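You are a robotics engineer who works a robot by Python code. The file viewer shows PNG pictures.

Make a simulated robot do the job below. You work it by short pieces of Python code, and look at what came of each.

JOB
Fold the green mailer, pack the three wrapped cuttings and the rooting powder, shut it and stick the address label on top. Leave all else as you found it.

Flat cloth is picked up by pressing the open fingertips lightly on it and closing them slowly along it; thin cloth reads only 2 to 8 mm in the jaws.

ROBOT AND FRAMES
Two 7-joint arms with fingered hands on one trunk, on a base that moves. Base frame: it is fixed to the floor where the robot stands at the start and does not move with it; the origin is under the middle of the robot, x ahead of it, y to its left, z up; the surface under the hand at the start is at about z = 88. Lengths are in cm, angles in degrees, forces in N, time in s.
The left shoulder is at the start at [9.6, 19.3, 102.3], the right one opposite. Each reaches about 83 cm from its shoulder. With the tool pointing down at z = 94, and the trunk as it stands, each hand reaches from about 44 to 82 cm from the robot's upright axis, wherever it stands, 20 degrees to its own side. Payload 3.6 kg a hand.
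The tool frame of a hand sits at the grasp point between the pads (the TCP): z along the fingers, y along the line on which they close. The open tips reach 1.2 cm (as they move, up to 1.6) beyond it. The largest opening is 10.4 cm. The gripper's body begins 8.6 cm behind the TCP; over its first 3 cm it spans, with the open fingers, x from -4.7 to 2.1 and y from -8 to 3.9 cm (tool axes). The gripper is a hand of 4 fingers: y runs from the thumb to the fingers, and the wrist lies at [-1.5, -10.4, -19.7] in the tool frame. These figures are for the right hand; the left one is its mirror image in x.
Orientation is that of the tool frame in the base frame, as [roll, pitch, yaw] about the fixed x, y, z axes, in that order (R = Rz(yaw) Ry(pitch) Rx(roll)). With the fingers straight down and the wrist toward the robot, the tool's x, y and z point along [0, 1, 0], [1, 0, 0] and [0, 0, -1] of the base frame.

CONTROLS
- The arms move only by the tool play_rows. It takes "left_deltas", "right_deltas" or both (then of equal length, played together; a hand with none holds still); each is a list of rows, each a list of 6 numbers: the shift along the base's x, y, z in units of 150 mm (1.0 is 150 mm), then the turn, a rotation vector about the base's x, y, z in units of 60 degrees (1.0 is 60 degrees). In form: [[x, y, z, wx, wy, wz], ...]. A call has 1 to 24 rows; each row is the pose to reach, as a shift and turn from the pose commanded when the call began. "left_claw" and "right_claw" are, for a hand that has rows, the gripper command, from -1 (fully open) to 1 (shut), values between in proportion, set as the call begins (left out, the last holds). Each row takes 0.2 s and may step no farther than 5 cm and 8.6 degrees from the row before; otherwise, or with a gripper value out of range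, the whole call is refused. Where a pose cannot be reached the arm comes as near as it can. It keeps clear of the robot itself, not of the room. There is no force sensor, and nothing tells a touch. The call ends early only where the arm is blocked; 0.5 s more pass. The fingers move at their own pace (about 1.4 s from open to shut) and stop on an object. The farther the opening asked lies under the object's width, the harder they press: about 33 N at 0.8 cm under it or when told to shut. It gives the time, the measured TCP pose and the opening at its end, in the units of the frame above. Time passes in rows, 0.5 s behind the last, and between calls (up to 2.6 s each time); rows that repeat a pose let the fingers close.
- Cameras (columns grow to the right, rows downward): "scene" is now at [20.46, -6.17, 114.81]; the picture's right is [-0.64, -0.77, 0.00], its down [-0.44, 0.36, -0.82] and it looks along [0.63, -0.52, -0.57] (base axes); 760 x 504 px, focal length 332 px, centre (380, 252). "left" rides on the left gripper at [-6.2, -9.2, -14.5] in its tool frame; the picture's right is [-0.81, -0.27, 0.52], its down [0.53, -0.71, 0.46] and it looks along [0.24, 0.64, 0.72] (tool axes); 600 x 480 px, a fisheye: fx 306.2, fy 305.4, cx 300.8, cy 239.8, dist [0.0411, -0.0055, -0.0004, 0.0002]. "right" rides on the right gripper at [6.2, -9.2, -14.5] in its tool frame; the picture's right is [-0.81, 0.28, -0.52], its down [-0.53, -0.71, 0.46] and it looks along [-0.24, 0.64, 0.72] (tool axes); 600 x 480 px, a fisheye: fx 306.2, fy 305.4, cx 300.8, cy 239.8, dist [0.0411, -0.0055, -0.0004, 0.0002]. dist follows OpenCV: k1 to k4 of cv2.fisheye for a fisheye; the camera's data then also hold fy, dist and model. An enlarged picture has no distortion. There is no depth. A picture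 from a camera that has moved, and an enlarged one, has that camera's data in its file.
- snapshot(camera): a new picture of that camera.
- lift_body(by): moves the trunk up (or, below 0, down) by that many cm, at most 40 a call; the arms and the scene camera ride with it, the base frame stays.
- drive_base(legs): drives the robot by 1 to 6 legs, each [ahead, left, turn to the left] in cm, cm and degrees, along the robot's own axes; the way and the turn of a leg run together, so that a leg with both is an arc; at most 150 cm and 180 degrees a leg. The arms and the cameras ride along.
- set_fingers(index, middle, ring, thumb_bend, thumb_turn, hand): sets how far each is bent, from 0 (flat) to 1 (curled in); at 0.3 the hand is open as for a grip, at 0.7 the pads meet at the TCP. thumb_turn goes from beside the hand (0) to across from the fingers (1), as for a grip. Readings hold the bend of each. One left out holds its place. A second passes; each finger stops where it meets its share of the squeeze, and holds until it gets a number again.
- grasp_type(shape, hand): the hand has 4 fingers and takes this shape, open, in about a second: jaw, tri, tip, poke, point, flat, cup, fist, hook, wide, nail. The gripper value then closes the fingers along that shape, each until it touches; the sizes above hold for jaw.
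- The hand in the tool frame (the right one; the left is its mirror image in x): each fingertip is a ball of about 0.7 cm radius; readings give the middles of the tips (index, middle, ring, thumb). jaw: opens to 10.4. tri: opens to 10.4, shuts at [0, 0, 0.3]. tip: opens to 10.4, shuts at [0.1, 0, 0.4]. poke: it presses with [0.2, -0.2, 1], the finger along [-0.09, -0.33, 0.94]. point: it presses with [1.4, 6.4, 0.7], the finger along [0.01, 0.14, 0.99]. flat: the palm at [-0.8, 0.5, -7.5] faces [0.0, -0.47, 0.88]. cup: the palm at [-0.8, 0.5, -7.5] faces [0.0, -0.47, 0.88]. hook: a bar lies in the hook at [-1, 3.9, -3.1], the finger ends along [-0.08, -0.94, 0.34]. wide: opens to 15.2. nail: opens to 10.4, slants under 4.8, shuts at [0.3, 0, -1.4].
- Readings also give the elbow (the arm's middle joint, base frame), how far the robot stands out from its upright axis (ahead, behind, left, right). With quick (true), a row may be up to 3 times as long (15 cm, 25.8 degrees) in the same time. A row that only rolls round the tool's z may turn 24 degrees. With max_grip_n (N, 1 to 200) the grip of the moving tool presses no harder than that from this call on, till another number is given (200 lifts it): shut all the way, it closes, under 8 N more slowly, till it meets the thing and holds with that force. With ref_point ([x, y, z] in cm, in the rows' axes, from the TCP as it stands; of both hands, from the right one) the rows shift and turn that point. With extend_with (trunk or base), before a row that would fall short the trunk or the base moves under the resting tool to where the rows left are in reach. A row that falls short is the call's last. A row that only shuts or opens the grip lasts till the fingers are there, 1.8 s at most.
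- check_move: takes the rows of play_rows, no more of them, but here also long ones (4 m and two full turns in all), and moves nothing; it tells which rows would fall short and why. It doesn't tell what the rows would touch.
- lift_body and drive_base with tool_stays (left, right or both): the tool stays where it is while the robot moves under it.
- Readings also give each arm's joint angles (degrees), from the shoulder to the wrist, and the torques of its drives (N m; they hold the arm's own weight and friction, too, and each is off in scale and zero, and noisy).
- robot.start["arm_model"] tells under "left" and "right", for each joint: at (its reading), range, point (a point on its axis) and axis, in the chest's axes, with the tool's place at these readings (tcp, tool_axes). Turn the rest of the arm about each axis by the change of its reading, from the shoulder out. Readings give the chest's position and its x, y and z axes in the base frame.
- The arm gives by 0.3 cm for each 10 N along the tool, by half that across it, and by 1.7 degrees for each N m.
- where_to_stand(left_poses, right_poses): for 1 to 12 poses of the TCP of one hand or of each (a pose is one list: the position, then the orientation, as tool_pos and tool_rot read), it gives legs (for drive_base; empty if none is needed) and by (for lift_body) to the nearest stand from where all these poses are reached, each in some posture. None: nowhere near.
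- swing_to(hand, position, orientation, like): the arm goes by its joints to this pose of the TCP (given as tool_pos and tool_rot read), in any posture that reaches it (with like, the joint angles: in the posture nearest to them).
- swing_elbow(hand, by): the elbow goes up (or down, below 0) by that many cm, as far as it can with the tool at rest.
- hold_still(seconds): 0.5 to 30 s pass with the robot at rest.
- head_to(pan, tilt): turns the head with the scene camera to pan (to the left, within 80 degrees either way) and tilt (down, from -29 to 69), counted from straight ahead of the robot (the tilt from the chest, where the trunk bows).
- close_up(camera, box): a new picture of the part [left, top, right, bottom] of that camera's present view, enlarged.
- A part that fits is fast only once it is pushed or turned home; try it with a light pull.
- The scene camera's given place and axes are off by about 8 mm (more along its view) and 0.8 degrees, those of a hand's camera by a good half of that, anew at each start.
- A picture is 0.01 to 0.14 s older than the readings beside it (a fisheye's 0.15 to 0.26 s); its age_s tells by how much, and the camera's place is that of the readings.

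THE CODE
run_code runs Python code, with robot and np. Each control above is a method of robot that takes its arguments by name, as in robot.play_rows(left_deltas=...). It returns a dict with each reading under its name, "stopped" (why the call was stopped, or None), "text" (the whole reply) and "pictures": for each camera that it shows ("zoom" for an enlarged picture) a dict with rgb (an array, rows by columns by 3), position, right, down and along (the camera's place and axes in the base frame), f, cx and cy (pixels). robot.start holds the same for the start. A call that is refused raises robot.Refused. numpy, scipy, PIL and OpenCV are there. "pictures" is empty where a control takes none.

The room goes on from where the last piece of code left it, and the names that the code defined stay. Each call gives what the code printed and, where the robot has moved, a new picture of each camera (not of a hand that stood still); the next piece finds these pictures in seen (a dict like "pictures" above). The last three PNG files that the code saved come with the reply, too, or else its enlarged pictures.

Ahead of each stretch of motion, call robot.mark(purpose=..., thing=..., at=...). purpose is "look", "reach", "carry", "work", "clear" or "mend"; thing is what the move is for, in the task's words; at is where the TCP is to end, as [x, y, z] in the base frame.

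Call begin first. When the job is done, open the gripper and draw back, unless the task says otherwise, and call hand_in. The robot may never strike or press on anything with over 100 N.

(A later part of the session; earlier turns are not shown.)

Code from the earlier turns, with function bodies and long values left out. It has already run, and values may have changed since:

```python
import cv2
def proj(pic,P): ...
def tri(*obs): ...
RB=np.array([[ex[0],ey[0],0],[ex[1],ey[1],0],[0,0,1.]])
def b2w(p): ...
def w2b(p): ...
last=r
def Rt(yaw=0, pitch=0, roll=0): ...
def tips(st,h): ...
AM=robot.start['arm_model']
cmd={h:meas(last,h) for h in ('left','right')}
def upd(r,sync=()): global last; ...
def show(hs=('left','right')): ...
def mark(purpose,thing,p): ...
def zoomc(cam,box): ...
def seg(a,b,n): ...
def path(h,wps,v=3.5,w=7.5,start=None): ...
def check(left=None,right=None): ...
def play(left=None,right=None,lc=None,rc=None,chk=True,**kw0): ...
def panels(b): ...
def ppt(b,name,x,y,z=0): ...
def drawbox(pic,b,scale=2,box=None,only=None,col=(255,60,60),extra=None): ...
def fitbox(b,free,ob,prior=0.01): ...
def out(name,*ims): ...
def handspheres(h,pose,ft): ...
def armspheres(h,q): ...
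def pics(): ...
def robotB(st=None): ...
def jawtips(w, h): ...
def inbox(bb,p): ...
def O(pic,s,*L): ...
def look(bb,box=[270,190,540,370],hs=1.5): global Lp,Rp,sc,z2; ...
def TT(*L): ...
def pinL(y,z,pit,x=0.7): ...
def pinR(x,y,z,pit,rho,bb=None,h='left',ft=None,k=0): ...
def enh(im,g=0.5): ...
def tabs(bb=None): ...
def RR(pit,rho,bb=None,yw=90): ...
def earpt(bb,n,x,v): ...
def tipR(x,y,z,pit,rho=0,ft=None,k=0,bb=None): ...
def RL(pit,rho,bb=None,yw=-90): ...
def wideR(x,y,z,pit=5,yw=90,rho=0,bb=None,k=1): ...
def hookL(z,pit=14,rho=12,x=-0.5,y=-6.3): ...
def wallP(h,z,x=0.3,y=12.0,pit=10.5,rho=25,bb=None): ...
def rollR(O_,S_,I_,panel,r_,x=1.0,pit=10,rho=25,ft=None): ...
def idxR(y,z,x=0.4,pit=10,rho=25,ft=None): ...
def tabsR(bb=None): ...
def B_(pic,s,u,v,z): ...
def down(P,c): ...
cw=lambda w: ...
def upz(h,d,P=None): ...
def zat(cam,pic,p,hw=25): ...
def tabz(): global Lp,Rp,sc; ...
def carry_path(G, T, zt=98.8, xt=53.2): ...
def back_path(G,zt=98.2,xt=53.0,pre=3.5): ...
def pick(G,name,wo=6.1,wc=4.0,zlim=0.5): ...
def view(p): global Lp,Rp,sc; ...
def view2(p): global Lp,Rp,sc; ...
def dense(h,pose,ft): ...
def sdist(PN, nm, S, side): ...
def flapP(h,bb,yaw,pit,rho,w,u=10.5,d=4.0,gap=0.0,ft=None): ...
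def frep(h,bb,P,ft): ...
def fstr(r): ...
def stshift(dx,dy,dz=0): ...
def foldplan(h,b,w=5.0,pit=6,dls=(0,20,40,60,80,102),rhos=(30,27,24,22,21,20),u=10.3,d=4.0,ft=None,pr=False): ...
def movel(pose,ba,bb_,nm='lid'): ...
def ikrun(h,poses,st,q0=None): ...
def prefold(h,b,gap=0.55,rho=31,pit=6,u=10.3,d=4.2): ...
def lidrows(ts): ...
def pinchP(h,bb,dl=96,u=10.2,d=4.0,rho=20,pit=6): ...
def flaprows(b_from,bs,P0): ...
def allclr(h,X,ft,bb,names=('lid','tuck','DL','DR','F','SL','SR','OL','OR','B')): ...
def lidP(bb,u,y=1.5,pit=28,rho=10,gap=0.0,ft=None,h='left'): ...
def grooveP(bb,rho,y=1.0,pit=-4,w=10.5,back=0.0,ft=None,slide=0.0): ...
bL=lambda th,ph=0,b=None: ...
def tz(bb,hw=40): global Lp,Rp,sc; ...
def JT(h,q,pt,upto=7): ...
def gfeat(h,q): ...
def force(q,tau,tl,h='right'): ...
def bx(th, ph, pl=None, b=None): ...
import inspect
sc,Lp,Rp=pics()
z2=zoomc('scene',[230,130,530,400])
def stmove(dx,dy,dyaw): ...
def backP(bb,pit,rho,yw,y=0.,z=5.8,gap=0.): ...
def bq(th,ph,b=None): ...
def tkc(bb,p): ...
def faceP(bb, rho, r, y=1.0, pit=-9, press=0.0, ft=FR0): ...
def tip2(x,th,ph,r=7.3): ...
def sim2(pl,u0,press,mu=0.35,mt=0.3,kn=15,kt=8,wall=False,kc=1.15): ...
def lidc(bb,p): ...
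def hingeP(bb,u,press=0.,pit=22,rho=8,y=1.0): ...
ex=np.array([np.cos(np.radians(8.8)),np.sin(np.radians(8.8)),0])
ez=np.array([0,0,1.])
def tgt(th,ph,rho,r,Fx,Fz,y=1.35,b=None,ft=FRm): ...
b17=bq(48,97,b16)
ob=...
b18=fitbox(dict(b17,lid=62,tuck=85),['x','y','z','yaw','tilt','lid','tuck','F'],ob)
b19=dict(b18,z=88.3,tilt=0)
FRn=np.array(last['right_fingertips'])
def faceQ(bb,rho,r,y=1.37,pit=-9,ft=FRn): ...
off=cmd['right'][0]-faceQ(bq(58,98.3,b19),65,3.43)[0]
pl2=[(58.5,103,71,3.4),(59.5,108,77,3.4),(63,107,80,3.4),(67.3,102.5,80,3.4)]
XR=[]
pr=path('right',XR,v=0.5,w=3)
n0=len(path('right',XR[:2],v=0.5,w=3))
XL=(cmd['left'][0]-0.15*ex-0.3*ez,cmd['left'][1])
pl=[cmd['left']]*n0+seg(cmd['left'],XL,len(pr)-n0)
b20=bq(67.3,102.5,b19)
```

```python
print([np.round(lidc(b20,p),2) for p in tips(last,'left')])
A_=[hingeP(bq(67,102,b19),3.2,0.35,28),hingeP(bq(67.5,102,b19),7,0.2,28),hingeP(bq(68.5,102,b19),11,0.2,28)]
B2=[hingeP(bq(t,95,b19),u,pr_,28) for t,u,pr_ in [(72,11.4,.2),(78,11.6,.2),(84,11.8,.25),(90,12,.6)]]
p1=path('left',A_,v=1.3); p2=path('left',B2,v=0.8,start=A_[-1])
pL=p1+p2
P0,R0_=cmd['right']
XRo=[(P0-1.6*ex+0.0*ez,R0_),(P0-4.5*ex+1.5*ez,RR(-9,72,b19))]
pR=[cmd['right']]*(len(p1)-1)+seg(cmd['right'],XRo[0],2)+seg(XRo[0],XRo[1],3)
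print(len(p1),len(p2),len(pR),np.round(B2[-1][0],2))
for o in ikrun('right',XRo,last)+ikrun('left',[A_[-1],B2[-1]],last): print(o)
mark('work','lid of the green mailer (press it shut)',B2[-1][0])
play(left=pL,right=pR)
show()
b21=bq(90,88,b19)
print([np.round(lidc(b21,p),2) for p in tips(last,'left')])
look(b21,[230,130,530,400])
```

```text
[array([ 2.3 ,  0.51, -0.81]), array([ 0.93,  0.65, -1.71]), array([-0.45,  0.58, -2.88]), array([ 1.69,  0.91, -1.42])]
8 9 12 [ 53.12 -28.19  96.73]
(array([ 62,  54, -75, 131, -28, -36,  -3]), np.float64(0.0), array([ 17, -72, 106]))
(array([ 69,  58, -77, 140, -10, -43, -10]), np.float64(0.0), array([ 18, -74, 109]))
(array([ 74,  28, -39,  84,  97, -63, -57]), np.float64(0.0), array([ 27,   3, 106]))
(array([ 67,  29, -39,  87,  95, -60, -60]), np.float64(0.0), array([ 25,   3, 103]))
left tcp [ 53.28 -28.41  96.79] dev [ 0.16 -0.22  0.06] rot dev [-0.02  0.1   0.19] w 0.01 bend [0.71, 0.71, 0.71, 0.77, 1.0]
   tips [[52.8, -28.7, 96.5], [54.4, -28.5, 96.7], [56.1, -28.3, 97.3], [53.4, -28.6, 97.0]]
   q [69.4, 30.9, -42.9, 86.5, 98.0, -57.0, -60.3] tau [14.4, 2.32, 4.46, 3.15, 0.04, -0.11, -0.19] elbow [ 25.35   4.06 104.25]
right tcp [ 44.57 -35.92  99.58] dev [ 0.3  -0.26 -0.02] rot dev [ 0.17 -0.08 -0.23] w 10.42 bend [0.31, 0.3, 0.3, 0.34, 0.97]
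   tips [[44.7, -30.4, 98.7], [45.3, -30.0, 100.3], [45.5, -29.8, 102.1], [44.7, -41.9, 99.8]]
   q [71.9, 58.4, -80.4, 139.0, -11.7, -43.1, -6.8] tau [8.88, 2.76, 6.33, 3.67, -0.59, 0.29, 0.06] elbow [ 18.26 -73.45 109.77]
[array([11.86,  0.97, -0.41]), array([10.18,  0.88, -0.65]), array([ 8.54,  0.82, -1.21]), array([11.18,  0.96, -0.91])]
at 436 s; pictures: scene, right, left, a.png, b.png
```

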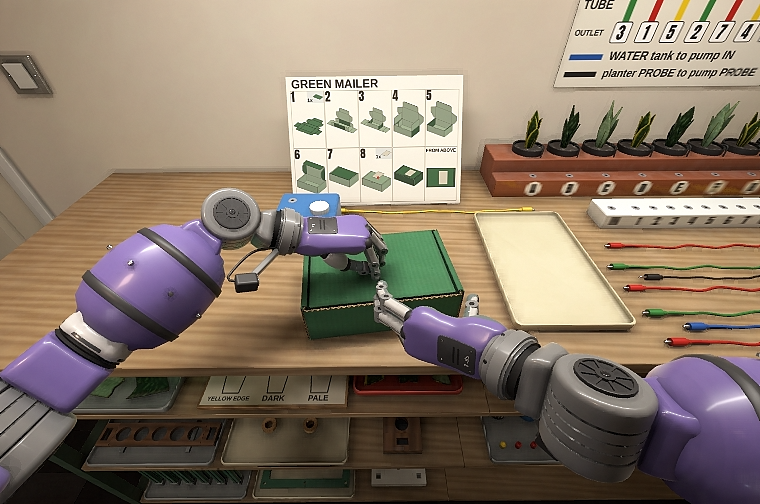

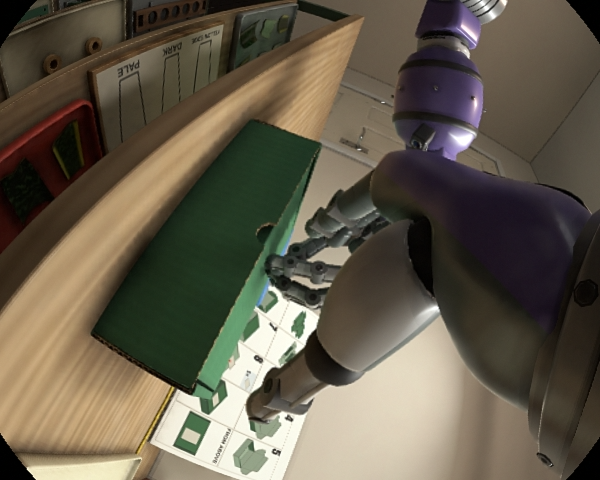

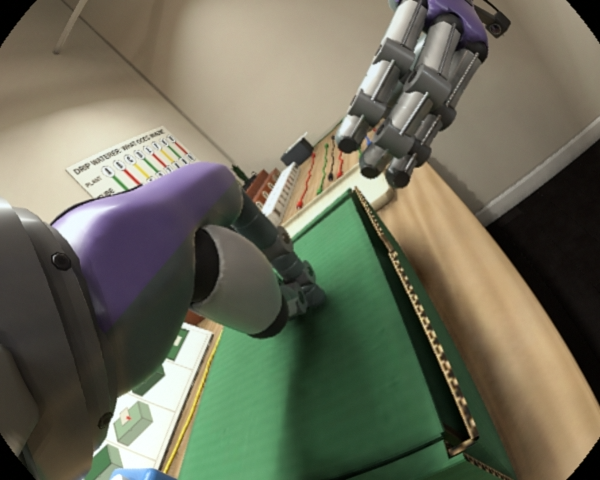

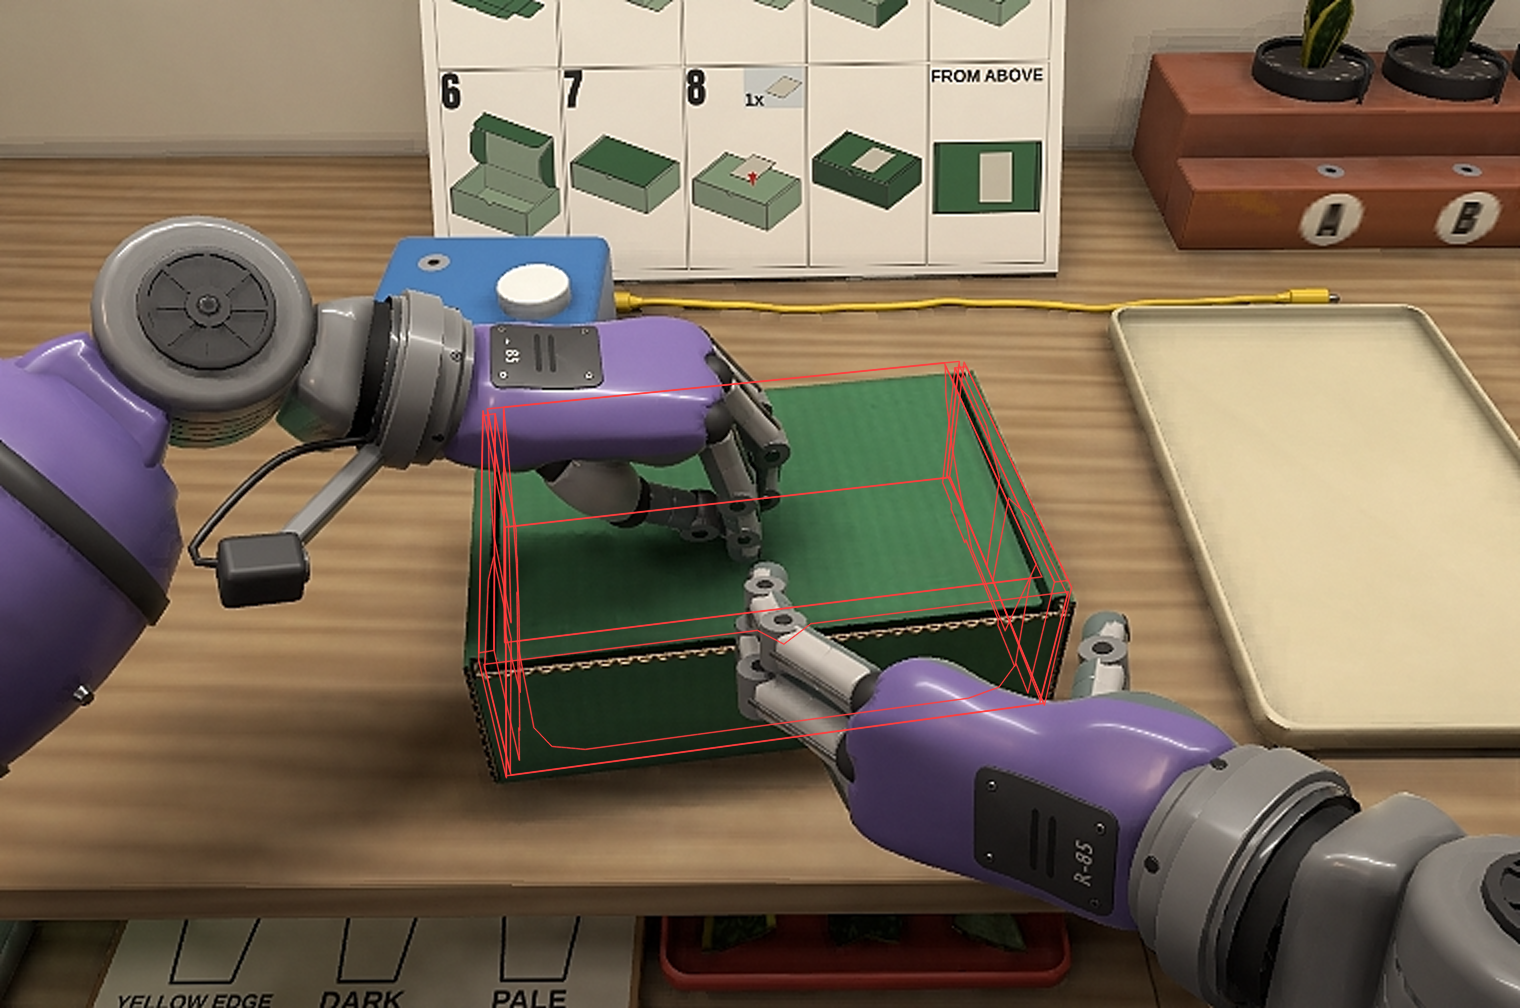

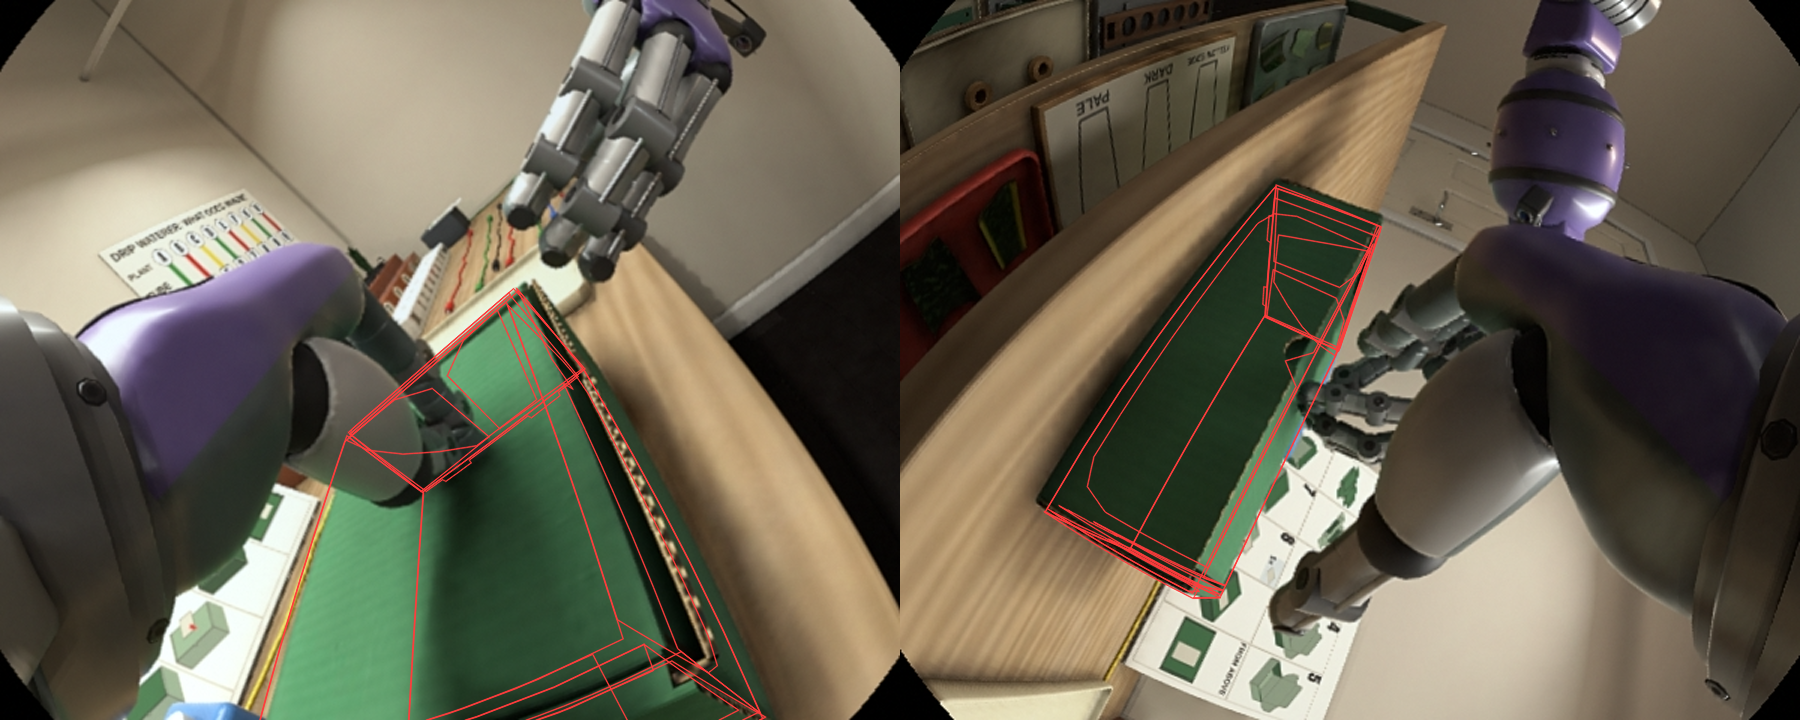

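```python
P0,R0_=cmd['left']
XL=[(P0+np.array([0,0.3,2.0]),R0_,1.2),(P0+np.array([-1,5,7.]),R0_),(np.array([49,-10,109.]),RL(22,8,b19,-78))]
mark('clear','green mailer',XL[-1][0])
play(left=path('left',XL,v=3.5))
show(('left',))
b21=dict(b21,x=56.1)
look(b21,[230,130,530,400])
```

```text
left tcp [ 48.96 -10.   108.99] dev [-0.04  0.   -0.01] rot dev [-0.05 -0.21  0.06] w 0.01 bend [0.72, 0.71, 0.71, 0.77, 1.0]
   tips [[48.5, -10.3, 108.7], [50.1, -9.8, 108.9], [51.7, -9.3, 109.5], [49.1, -10.2, 109.2]]
   q [68.0, 60.0, -27.2, 103.9, 108.5, -63.9, -45.9] tau [13.03, 5.92, 6.55, 1.79, 0.5, 0.52, -0.07] elbow [ 17.68  16.35 111.94]
at 438 s; pictures: scene, left, a.png, b.png
```

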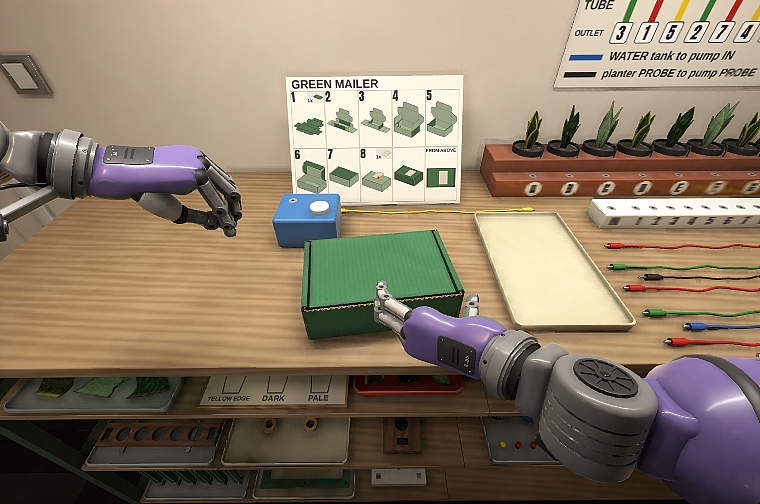

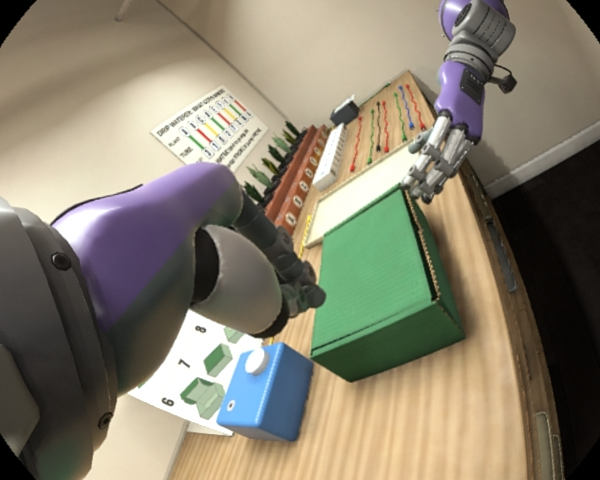

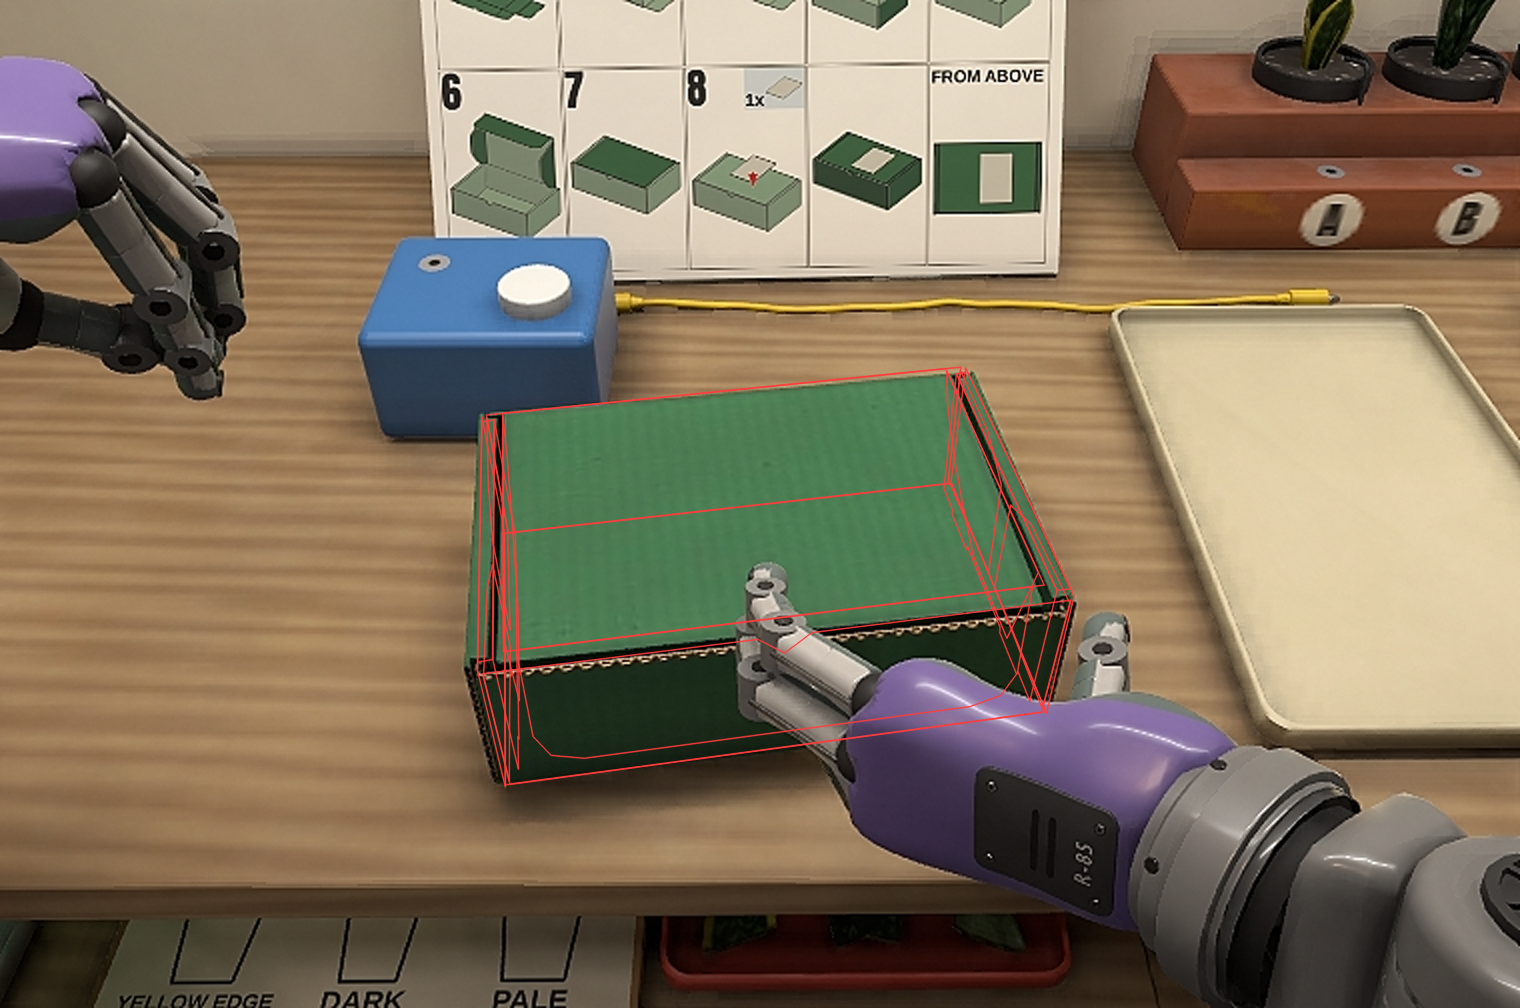

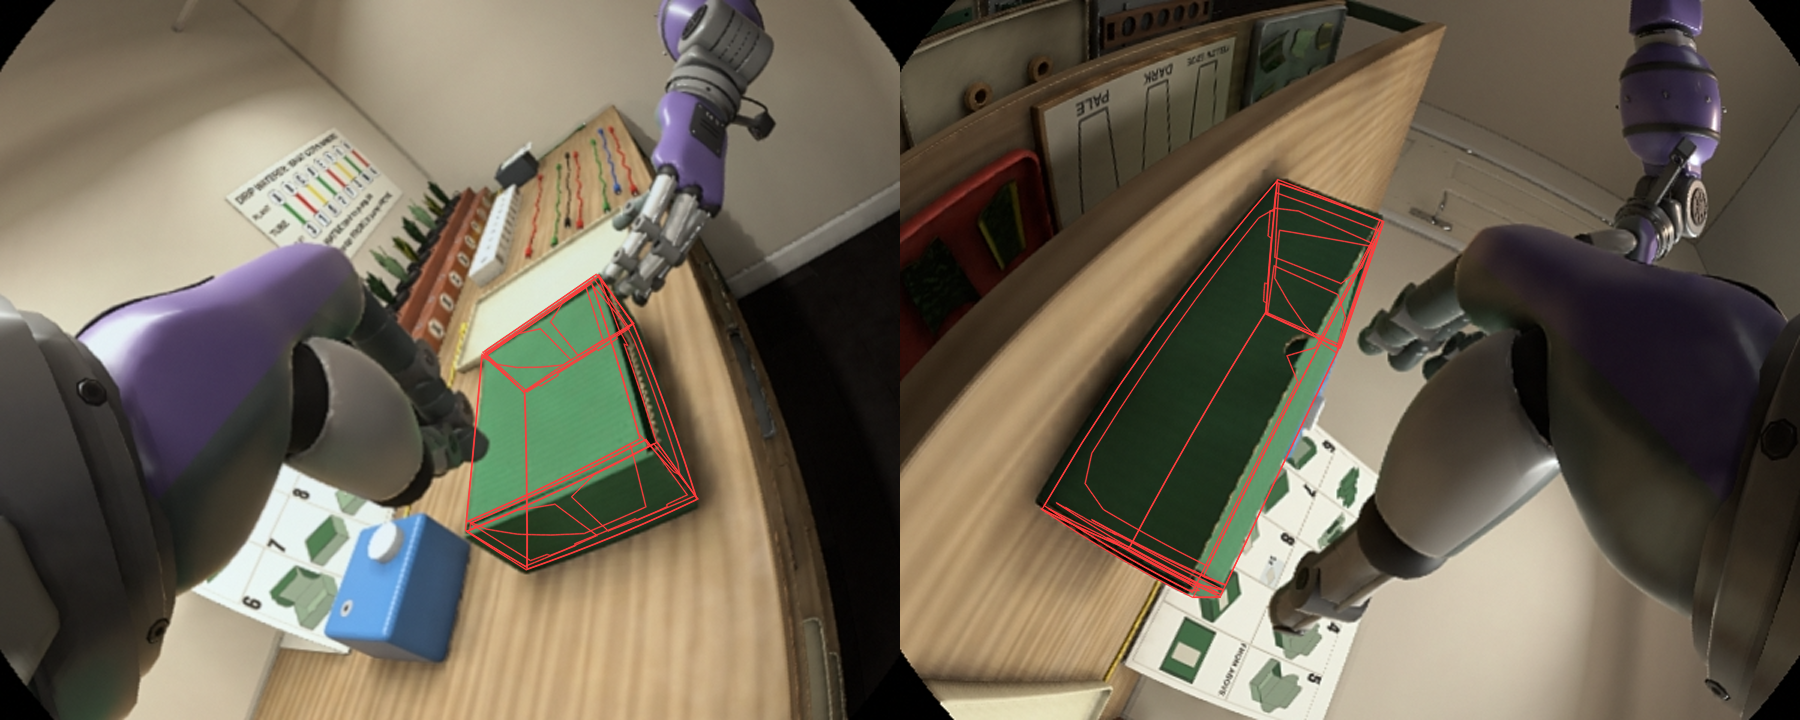

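```python
ob=O(z2,2,('F',-7.8,12,477,676),('base',-7.9,12.2,503,783),('lid',15.35,11.2,500,662),('lid',15.35,-11.2,1042,600),('lid',0,11.2,503,414),('lid',0,-11.2,955,374),('F',-7.8,-12,1068,607))
b22=fitbox(dict(b21,z=88.22),['x','y','yaw','lid','F'],ob)
print(np.round(ppt(b22,'lid',7.7,0),2),np.round(ppt(b22,'lid',0,0),2),np.round(ppt(b22,'lid',15.35,0),2))
zl=zoomc('left',[295,70,395,150])
zs=zoomc('scene',[360,140,470,200])
out('a.png',zl['rgb'],zs['rgb'])
```

```text
{'x': 55.88, 'y': -29.1, 'yaw': 7.71, 'lid': 93.82, 'F': 88.11} res [0.5 0.8 0.4 0.3 0.5 1.6 0.5]
[ 56.35 -29.04  95.77] [ 63.98 -28.    96.02] [ 48.78 -30.06  95.53]
at 438 s; pictures: a.png
```

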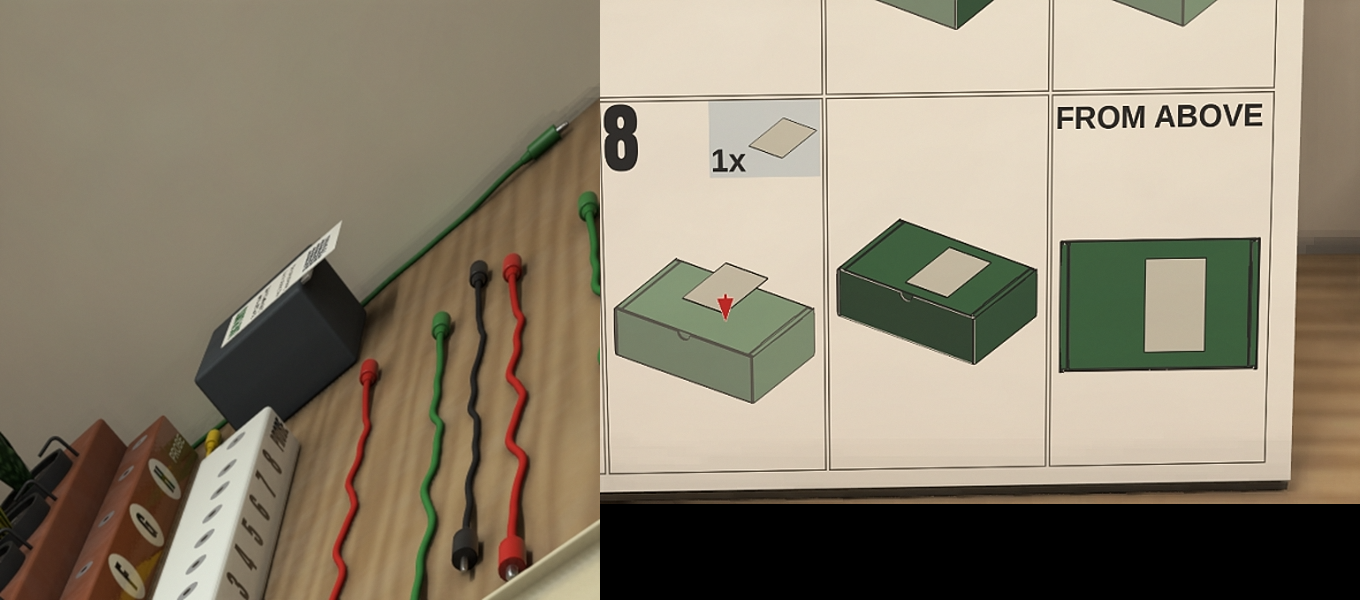

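```python
print(RB.T@sc['along'],w2b(sc['position']))
mark('look','address label',cmd['right'][0])
r=robot.head_to(pan=-58,tilt=22); upd(r)
sc,Lp,Rp=pics()
print(RB.T@sc['along'],w2b(sc['position']),proj(sc,b2w(np.array([[78,-140,96.]]))))
```

```text
[ 0.76 -0.   -0.65] [ 14.97 -29.32 134.13]
[ 0.49 -0.78 -0.39] [ 11.2  -37.82 137.15] [[373.07 227.71]]
at 440 s; pictures: scene
```

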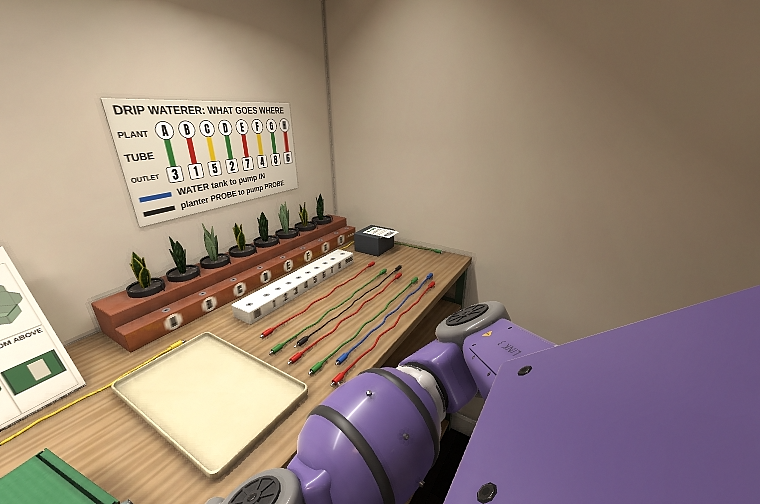

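```python
zd=zoomc('scene',[330,205,450,285])
out('a.png',cv2.resize(zd['rgb'],None,fx=2,fy=2,interpolation=cv2.INTER_CUBIC))
out('b.png',cv2.resize(zl['rgb'],None,fx=2,fy=2,interpolation=cv2.INTER_CUBIC))
print(B_(sc,1,471,256,88),B_(sc,1,338,226,88))
```

```text
[  42.2 -151.1   88. ] [ 106.5 -153.5   88. ]
at 440 s; pictures: a.png, b.png
```

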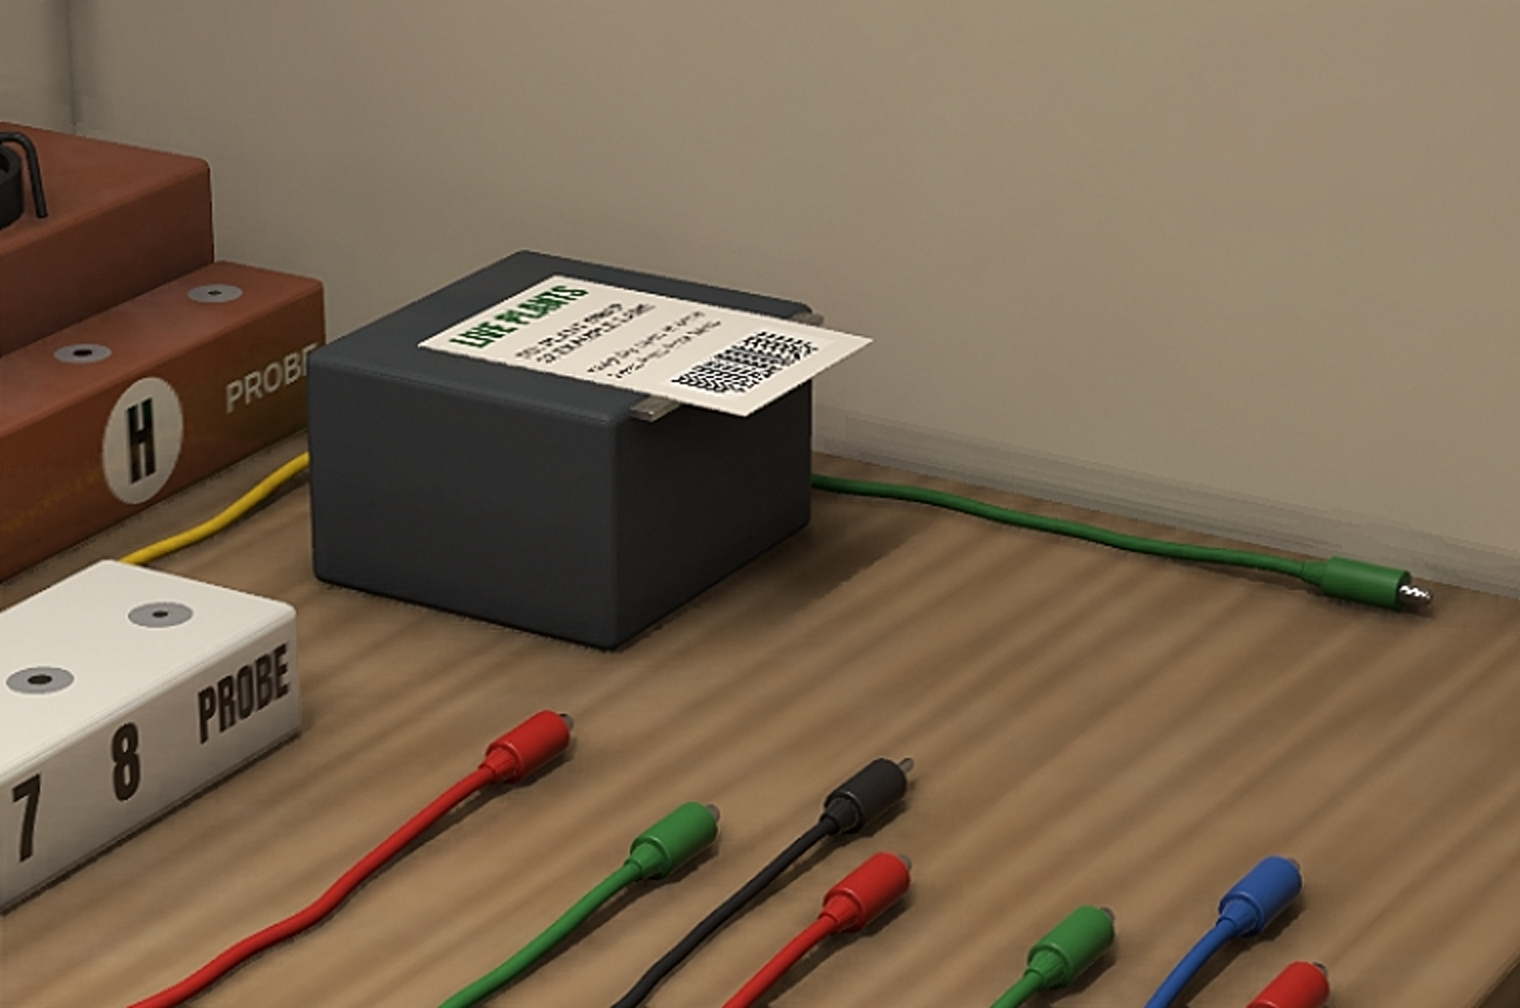

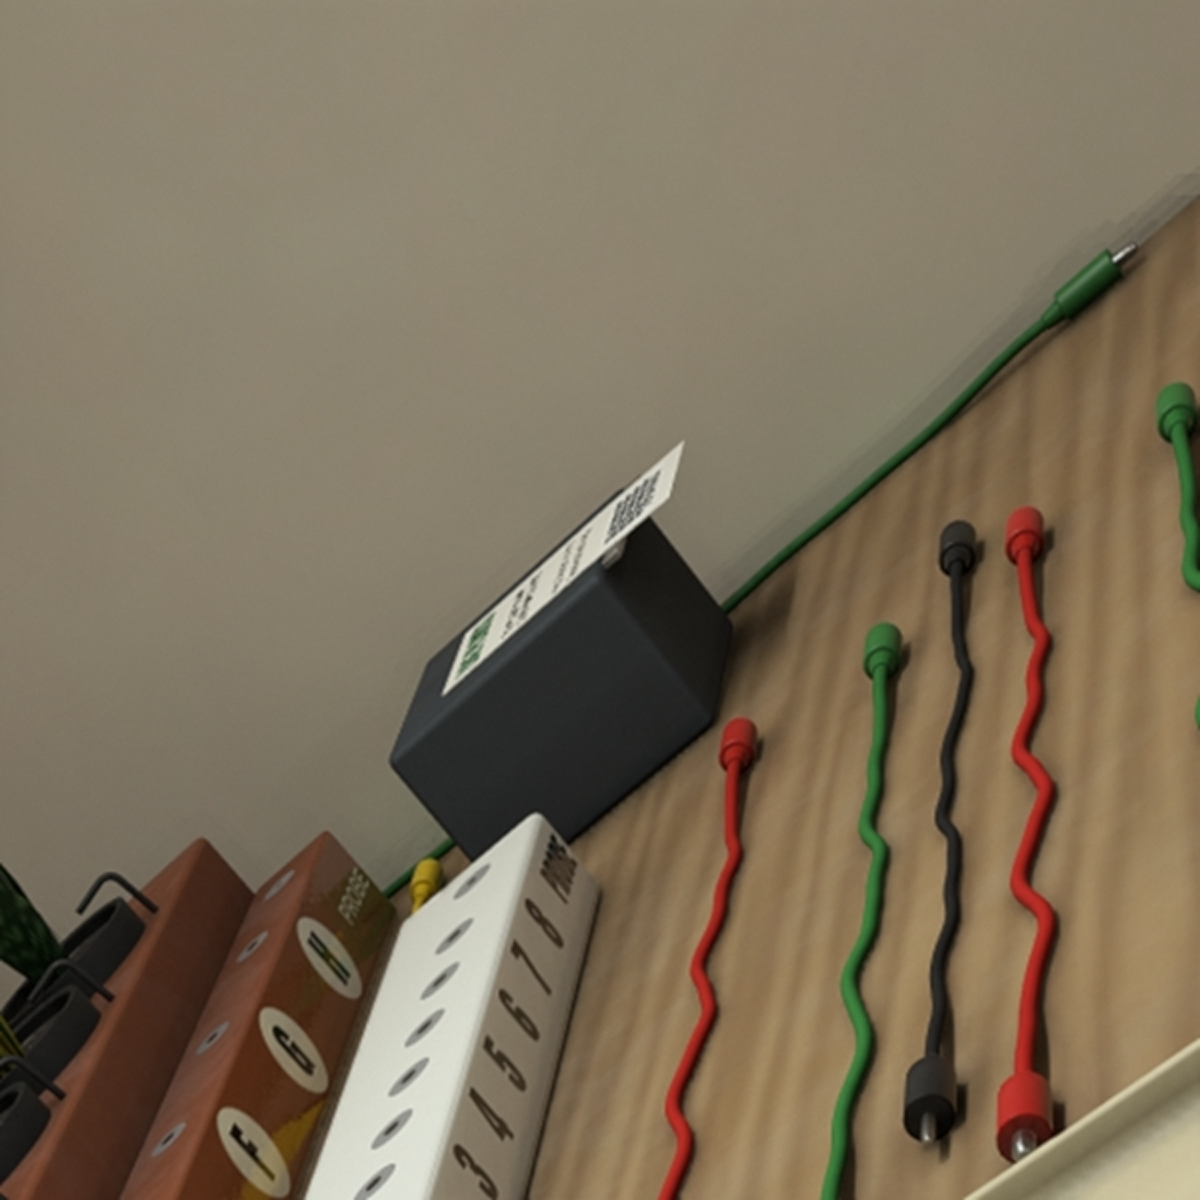

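```python
for nm,uv in dict(bl=(316,581),fl=(613,649),fr=(811,522),wall1=(900,466),wall2=(1500,598),red=(545,745),blue=(1270,895)).items(): print(nm,B_(zd,2,*uv,88))
for z in (95,95.5,96):
    print(z,[B_(zd,2,*uv,z).tolist() for uv in [(615,418),(309,356),(525,251),(810,305)]])
    print('  label',[B_(zd,2,*uv,z).tolist() for uv in [(418,345),(556,275),(874,340),(748,415)]], 'lip',B_(zd,2,652,412,z))
print(tri((zd,2,748,415),(zl,2,667,500)) if True else 0)
print(tri((zd,2,874,340),(zl,2,684,441)),tri((zd,2,418,345),(zl,2,444,694)),tri((zd,2,613,649),(zl,2,713,721)))
```

```text
bl [  81.8 -132.7   88. ]
fl [  71.2 -133.    88. ]
fr [  71.2 -144.7   88. ]
wall1 [  71.2 -150.4   88. ]
wall2 [  50.4 -150.    88. ]
red [  69.3 -126.3   88. ]
blue [  48.3 -128.3   88. ]
95 [[71.5, -133.5, 95.0], [82.2, -133.3, 95.0], [82.1, -145.1, 95.0], [71.6, -145.2, 95.0]]
  label [[79.9, -135.8, 95.0], [80.0, -143.6, 95.0], [68.3, -143.3, 95.0], [68.3, -135.7, 95.0]] lip [  70.8 -134.5   95. ]
95.5 [[70.8, -132.4, 95.5], [81.4, -132.2, 95.5], [81.3, -143.8, 95.5], [70.9, -143.9, 95.5]]
  label [[79.1, -134.7, 95.5], [79.2, -142.3, 95.5], [67.7, -142.1, 95.5], [67.6, -134.6, 95.5]] lip [  70.1 -133.4   95.5]
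96 [[70.1, -131.3, 96.0], [80.5, -131.0, 96.0], [80.5, -142.6, 96.0], [70.2, -142.6, 96.0]]
  label [[78.3, -133.5, 96.0], [78.3, -141.1, 96.0], [67.0, -140.8, 96.0], [67.0, -133.4, 96.0]] lip [  69.4 -132.2   96. ]
Traceback (most recent call last):
  File "code296", line 6, in <module>
    print(tri((zd,2,748,415),(zl,2,667,500)) if True else 0)
          ~~~^^^^^^^^^^^^^^^^^^^^^^^^^^^^^^^
  File "code3", line 25, in tri
    for pic,u,v in obs:
        ^^^^^^^
ValueError: too many values to unpack (expected 3)
at 440 s; pictures: none, as the robot has not moved
```

```python
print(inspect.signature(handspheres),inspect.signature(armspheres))
print(Rt(0,58).round(2)); print(robotB())
S=handspheres('right',(np.zeros(3),np.eye(3)),jawtips(3,'right')) if False else None
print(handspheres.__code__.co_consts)
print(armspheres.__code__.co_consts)
print(np.array([j['range'] for j in AM['right']['joints']]) if isinstance(AM['right'],dict) and 'joints' in AM['right'] else AM['right'])
```

```text
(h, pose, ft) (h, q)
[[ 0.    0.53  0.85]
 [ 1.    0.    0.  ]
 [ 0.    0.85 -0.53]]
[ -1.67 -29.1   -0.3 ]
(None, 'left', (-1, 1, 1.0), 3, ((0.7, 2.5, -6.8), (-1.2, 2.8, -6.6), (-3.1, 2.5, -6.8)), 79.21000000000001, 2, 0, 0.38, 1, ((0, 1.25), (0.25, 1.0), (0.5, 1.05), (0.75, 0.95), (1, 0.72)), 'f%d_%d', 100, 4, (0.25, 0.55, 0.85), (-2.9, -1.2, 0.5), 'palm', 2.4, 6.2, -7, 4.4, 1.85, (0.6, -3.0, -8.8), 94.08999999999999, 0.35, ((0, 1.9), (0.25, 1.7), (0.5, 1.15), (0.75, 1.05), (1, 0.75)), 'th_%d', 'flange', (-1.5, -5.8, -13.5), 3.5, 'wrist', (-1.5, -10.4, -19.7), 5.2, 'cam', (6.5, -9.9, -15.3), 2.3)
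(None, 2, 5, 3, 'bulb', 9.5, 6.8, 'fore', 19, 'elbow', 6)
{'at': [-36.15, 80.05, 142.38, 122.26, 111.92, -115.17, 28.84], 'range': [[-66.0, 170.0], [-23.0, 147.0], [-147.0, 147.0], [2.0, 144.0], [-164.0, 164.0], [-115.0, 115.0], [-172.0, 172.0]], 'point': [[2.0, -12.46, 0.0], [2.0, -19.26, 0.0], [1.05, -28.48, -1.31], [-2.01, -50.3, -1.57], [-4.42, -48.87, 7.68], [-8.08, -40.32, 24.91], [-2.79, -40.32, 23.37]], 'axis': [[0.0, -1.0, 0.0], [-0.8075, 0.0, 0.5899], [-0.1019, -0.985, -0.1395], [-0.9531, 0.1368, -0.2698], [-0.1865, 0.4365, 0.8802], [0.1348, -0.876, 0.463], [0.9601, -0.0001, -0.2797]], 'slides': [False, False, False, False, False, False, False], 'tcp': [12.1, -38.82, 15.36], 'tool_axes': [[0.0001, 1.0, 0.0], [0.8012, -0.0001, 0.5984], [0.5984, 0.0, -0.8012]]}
at 440 s; pictures: none, as the robot has not moved
```

```python
LP=np.array([69.2,-139.1,95.3])
def stat(X,Y,Hd):
    x0,y0,h0=robotB(); return stmove(X-x0,Y-y0,Hd-h0)
q_now=np.array(last['right_joint angles'])
# carry pose in the present stand, and the way to it
for ex_,yw_ in [((58,-58,106),0),((60,-60,106),5)]:
    Xc=(np.array(ex_,float),Rt(yw_,58))
    pr=path('right',[Xc],v=3.5,w=7.5)
    o=ikrun('right',pr,last); print(len(pr)); 
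    for t in o[::3]+o[-1:]: print('  ',t)
qc=o[-1][0]
for (X,Y,Hd) in [(0,-88,-15),(2,-92,-15),(0,-95,-10),(3,-95,-5),(2,-100,0),(3,-90,-20)]:
  for yw_ in (0,-10,-20):
    st=stat(X,Y,Hd); o=ikrun('right',[(LP-np.array([10,0,-2]),Rt(yw_,58)),(LP,Rt(yw_,58))],st,qc)
    print((X,Y,Hd),yw_,o[0][0],o[0][2],'|',o[1])
```

```text
13
   (array([ 67,  61, -75, 138, -16, -39,   1]), np.float64(0.0), array([ 17, -74, 110]))
   (array([ 52,  65, -58, 133, -30, -32,  31]), np.float64(0.0), array([ 13, -76, 109]))
   (array([ 41,  64, -42, 128, -39, -31,  57]), np.float64(0.0), array([ 11, -76, 108]))
   (array([ 36,  61, -31, 123, -38, -32,  74]), np.float64(0.0), array([ 10, -75, 106]))
   (array([ 37,  57, -23, 117, -29, -35,  82]), np.float64(0.0), array([ 11, -74, 105]))
   (array([ 37,  57, -23, 117, -29, -35,  82]), np.float64(0.0), array([ 11, -74, 105]))
13
   (array([ 67,  61, -75, 138, -15, -39,   1]), np.float64(0.0), array([ 17, -75, 110]))
   (array([ 53,  66, -56, 132, -28, -28,  31]), np.float64(0.0), array([ 13, -76, 110]))
   (array([ 39,  64, -37, 125, -36, -23,  56]), np.float64(0.0), array([ 10, -76, 108]))
   (array([ 34,  59, -24, 117, -33, -20,  70]), np.float64(0.0), array([ 10, -75, 106]))
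   (array([ 37,  56, -18, 109, -23, -21,  78]), np.float64(0.0), array([ 11, -74, 105]))
   (array([ 37,  56, -18, 109, -23, -21,  78]), np.float64(0.0), array([ 11, -74, 105]))
(0, -88, -15) 0 [ 53  39 -20  65 -25  18  69] [  10 -130  102] | (array([ 83,  20, -24,  11, -22,  37,  51]), np.float64(1.3), array([  24, -125,  109]))
(0, -88, -15) -10 [ 48  35 -14  73 -30   4  67] [   9 -128   99] | (array([ 76,  17,  -8,  24, -29,  25,  45]), np.float64(0.0), array([  23, -123,  106]))
(0, -88, -15) -20 [ 46  29 -10  79 -42  -9  72] [  10 -126   98] | (array([ 70,   9,  11,  37, -40,  14,  37]), np.float64(0.0), array([  23, -120,  103]))
(2, -92, -15) 0 [ 45  40 -18  79 -26  10  70] [   9 -134  100] | (array([ 68,  24, -20,  41, -29,  24,  59]), np.float64(0.0), array([  21, -129,  103]))
(2, -92, -15) -10 [ 41  35 -14  86 -34  -4  71] [   9 -132   98] | (array([ 61,  18,  -9,  52, -37,  11,  57]), np.float64(0.0), array([  20, -126,  100]))
(2, -92, -15) -20 [ 41  31 -15  89 -45 -18  77] [   9 -130   97] | (array([ 63,  24, -29,  57, -85, -16, 120]), np.float64(0.0), array([  19, -128,  101]))
(0, -95, -10) 0 [ 40  40 -12  83 -27   5  70] [   8 -136   99] | (array([ 62,  26, -15,  49, -31,  19,  61]), np.float64(0.0), array([  20, -131,  102]))
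(0, -95, -10) -10 [ 37  35 -10  89 -37  -8  73] [   8 -134   97] | (array([ 58,  18,  -4,  57, -42,   7,  60]), np.float64(0.0), array([  20, -128,   99]))
(0, -95, -10) -20 [ 38  34 -15  92 -47 -24  81] [   9 -133   97] | (array([ 58,  23, -21,  61, -78, -17, 108]), np.float64(0.0), array([  19, -129,  100]))
(3, -95, -5) 0 [ 24  43   2  93 -27   4  70] [   8 -137   99] | (array([ 48,  34,  -9,  66, -31,  13,  66]), np.float64(0.0), array([  19, -133,   99]))
(3, -95, -5) -10 [ 23  38   2  99 -37  -9  74] [   8 -134   97] | (array([ 45,  27,  -3,  72, -42,   1,  68]), np.float64(0.0), array([  19, -130,   97]))
(3, -95, -5) -20 [ 25  39  -5 102 -47 -27  83] [   9 -134   97] | (array([ 45,  26,  -7,  76, -62, -15,  87]), np.float64(0.0), array([  19, -129,   97]))
(2, -100, 0) 0 [ 17  41   7 101 -31  -3  72] [   8 -140   98] | (array([ 40,  34,  -4,  76, -35,   5,  68]), np.float64(0.0), array([  18, -137,   98]))
(2, -100, 0) -10 [ 17  37   3 106 -42 -17  78] [   8 -139   97] | (array([ 39,  28,  -1,  81, -48,  -7,  75]), np.float64(0.0), array([  18, -134,   96]))
(2, -100, 0) -20 [ 20  40  -6 108 -49 -36  85] [  10 -139   98] | (array([ 41,  30, -12,  83, -59, -26,  88]), np.float64(0.0), array([  19, -135,   97]))
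(3, -90, -20) 0 [ 52  38 -24  73 -26  14  70] [   9 -132  101] | (array([ 77,  18, -23,  25, -27,  32,  55]), np.float64(0.0), array([  23, -127,  106]))
(3, -90, -20) -10 [ 47  33 -19  80 -32   0  69] [   9 -130   99] | (array([ 67,  15, -13,  43, -33,  16,  52]), np.float64(0.0), array([  21, -125,  102]))
(3, -90, -20) -20 [ 45  28 -17  85 -43 -13  74] [   9 -128   97] | (array([ 64,   5,   3,  49, -44,   8,  46]), np.float64(0.0), array([  22, -120,  100]))
at 440 s; pictures: none, as the robot has not moved
```

```python
Xc=(np.array([53.5,-71.5,104.]),Rt(-12,58))
P0,R0_=cmd['right']
mid=seg(cmd['right'],Xc,3)[0]; mid=(mid[0]+np.array([-1.0,1,2.5]),mid[1])
pr=path('right',[mid,Xc],v=4,w=8)
print(len(pr))
o=ikrun('right',pr,last)
for X,t in zip(pr,o): print(np.round(X[0],1),t,allclr('right',X,jawtips(10.4,'right'),b22))
check(right=pr)
qc=o[-1][0]; st=stat(3,-88,0)
ap=path('right',[(LP+np.array([-6,1.2,0.5]),Rt(-12,58)),(LP,Rt(-12,58))],start=(Xc[0]+np.array([4.67,-58.9,0]),Xc[1]))
for X,t in zip(ap,ikrun('right',ap,st,qc)): print(np.round(X[0],1),t)
```

```text
14
[ 44.7 -37.8 100.4] (array([ 66,  62, -75, 140, -17, -40,   1]), np.float64(0.0), array([ 16, -75, 110])) []
[ 45.1 -40.  101.2] (array([ 61,  66, -70, 140, -23, -38,  11]), np.float64(0.0), array([ 14, -76, 110])) []
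[ 45.5 -42.2 102. ] (array([ 57,  69, -65, 140, -29, -37,  22]), np.float64(0.0), array([ 13, -77, 111])) []
[ 45.9 -44.4 102.8] (array([ 52,  71, -61, 139, -36, -36,  34]), np.float64(0.0), array([ 11, -77, 112])) []
[ 46.3 -46.6 103.6] (array([ 49,  74, -57, 139, -42, -37,  45]), np.float64(0.0), array([ 10, -78, 113])) []
[ 47.1 -49.4 103.6] (array([ 46,  77, -54, 137, -49, -39,  60]), np.float64(0.0), array([  9, -78, 114])) []
[ 47.9 -52.1 103.7] (array([ 43,  79, -52, 134, -54, -41,  72]), np.float64(0.0), array([  9, -79, 115])) []
[ 48.7 -54.9 103.7] (array([ 42,  80, -51, 132, -57, -44,  83]), np.float64(0.0), array([  8, -79, 115])) []
[ 49.5 -57.7 103.8] (array([ 40,  82, -50, 129, -58, -46,  93]), np.float64(0.0), array([  8, -79, 116])) []
[ 50.3 -60.4 103.8] (array([ 39,  83, -48, 126, -58, -48, 101]), np.float64(0.0), array([  8, -79, 116])) []
[ 51.1 -63.2 103.9] (array([ 38,  83, -47, 123, -56, -50, 108]), np.float64(0.0), array([  7, -79, 117])) []
[ 51.9 -66.  103.9] (array([ 37,  84, -44, 121, -53, -50, 114]), np.float64(0.0), array([  7, -79, 117])) []
[ 52.7 -68.7 104. ] (array([ 35,  84, -40, 118, -50, -50, 120]), np.float64(0.0), array([  7, -79, 117])) []
[ 53.5 -71.5 104. ] (array([ 31,  83, -35, 114, -46, -49, 124]), np.float64(0.0), array([  7, -79, 117])) []
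[  59.4 -132.3  102. ] (array([ 24,  77, -25, 108, -51, -43, 125]), np.float64(0.0), array([  12, -138,  114]))
[  60.7 -134.2   99.9] (array([ 20,  66, -13, 100, -57, -31, 121]), np.float64(0.0), array([  11, -136,  108]))
[  61.9 -136.    97.8] (array([ 21,  52,  -2,  92, -65, -16, 117]), np.float64(0.0), array([  11, -132,  102]))
[  63.2 -137.9   95.8] (array([ 26,  48,  -2,  83, -88, -12, 137]), np.float64(0.0), array([  13, -131,  101]))
[  66.2 -138.5   95.6] (array([ 37,  53, -17,  74, -91, -17, 146]), np.float64(0.0), array([  16, -132,  104]))
[  69.2 -139.1   95.3] (array([ 51,  55, -37,  65, -92, -23, 156]), np.float64(0.0), array([  20, -132,  106]))
at 440 s; pictures: scene
```

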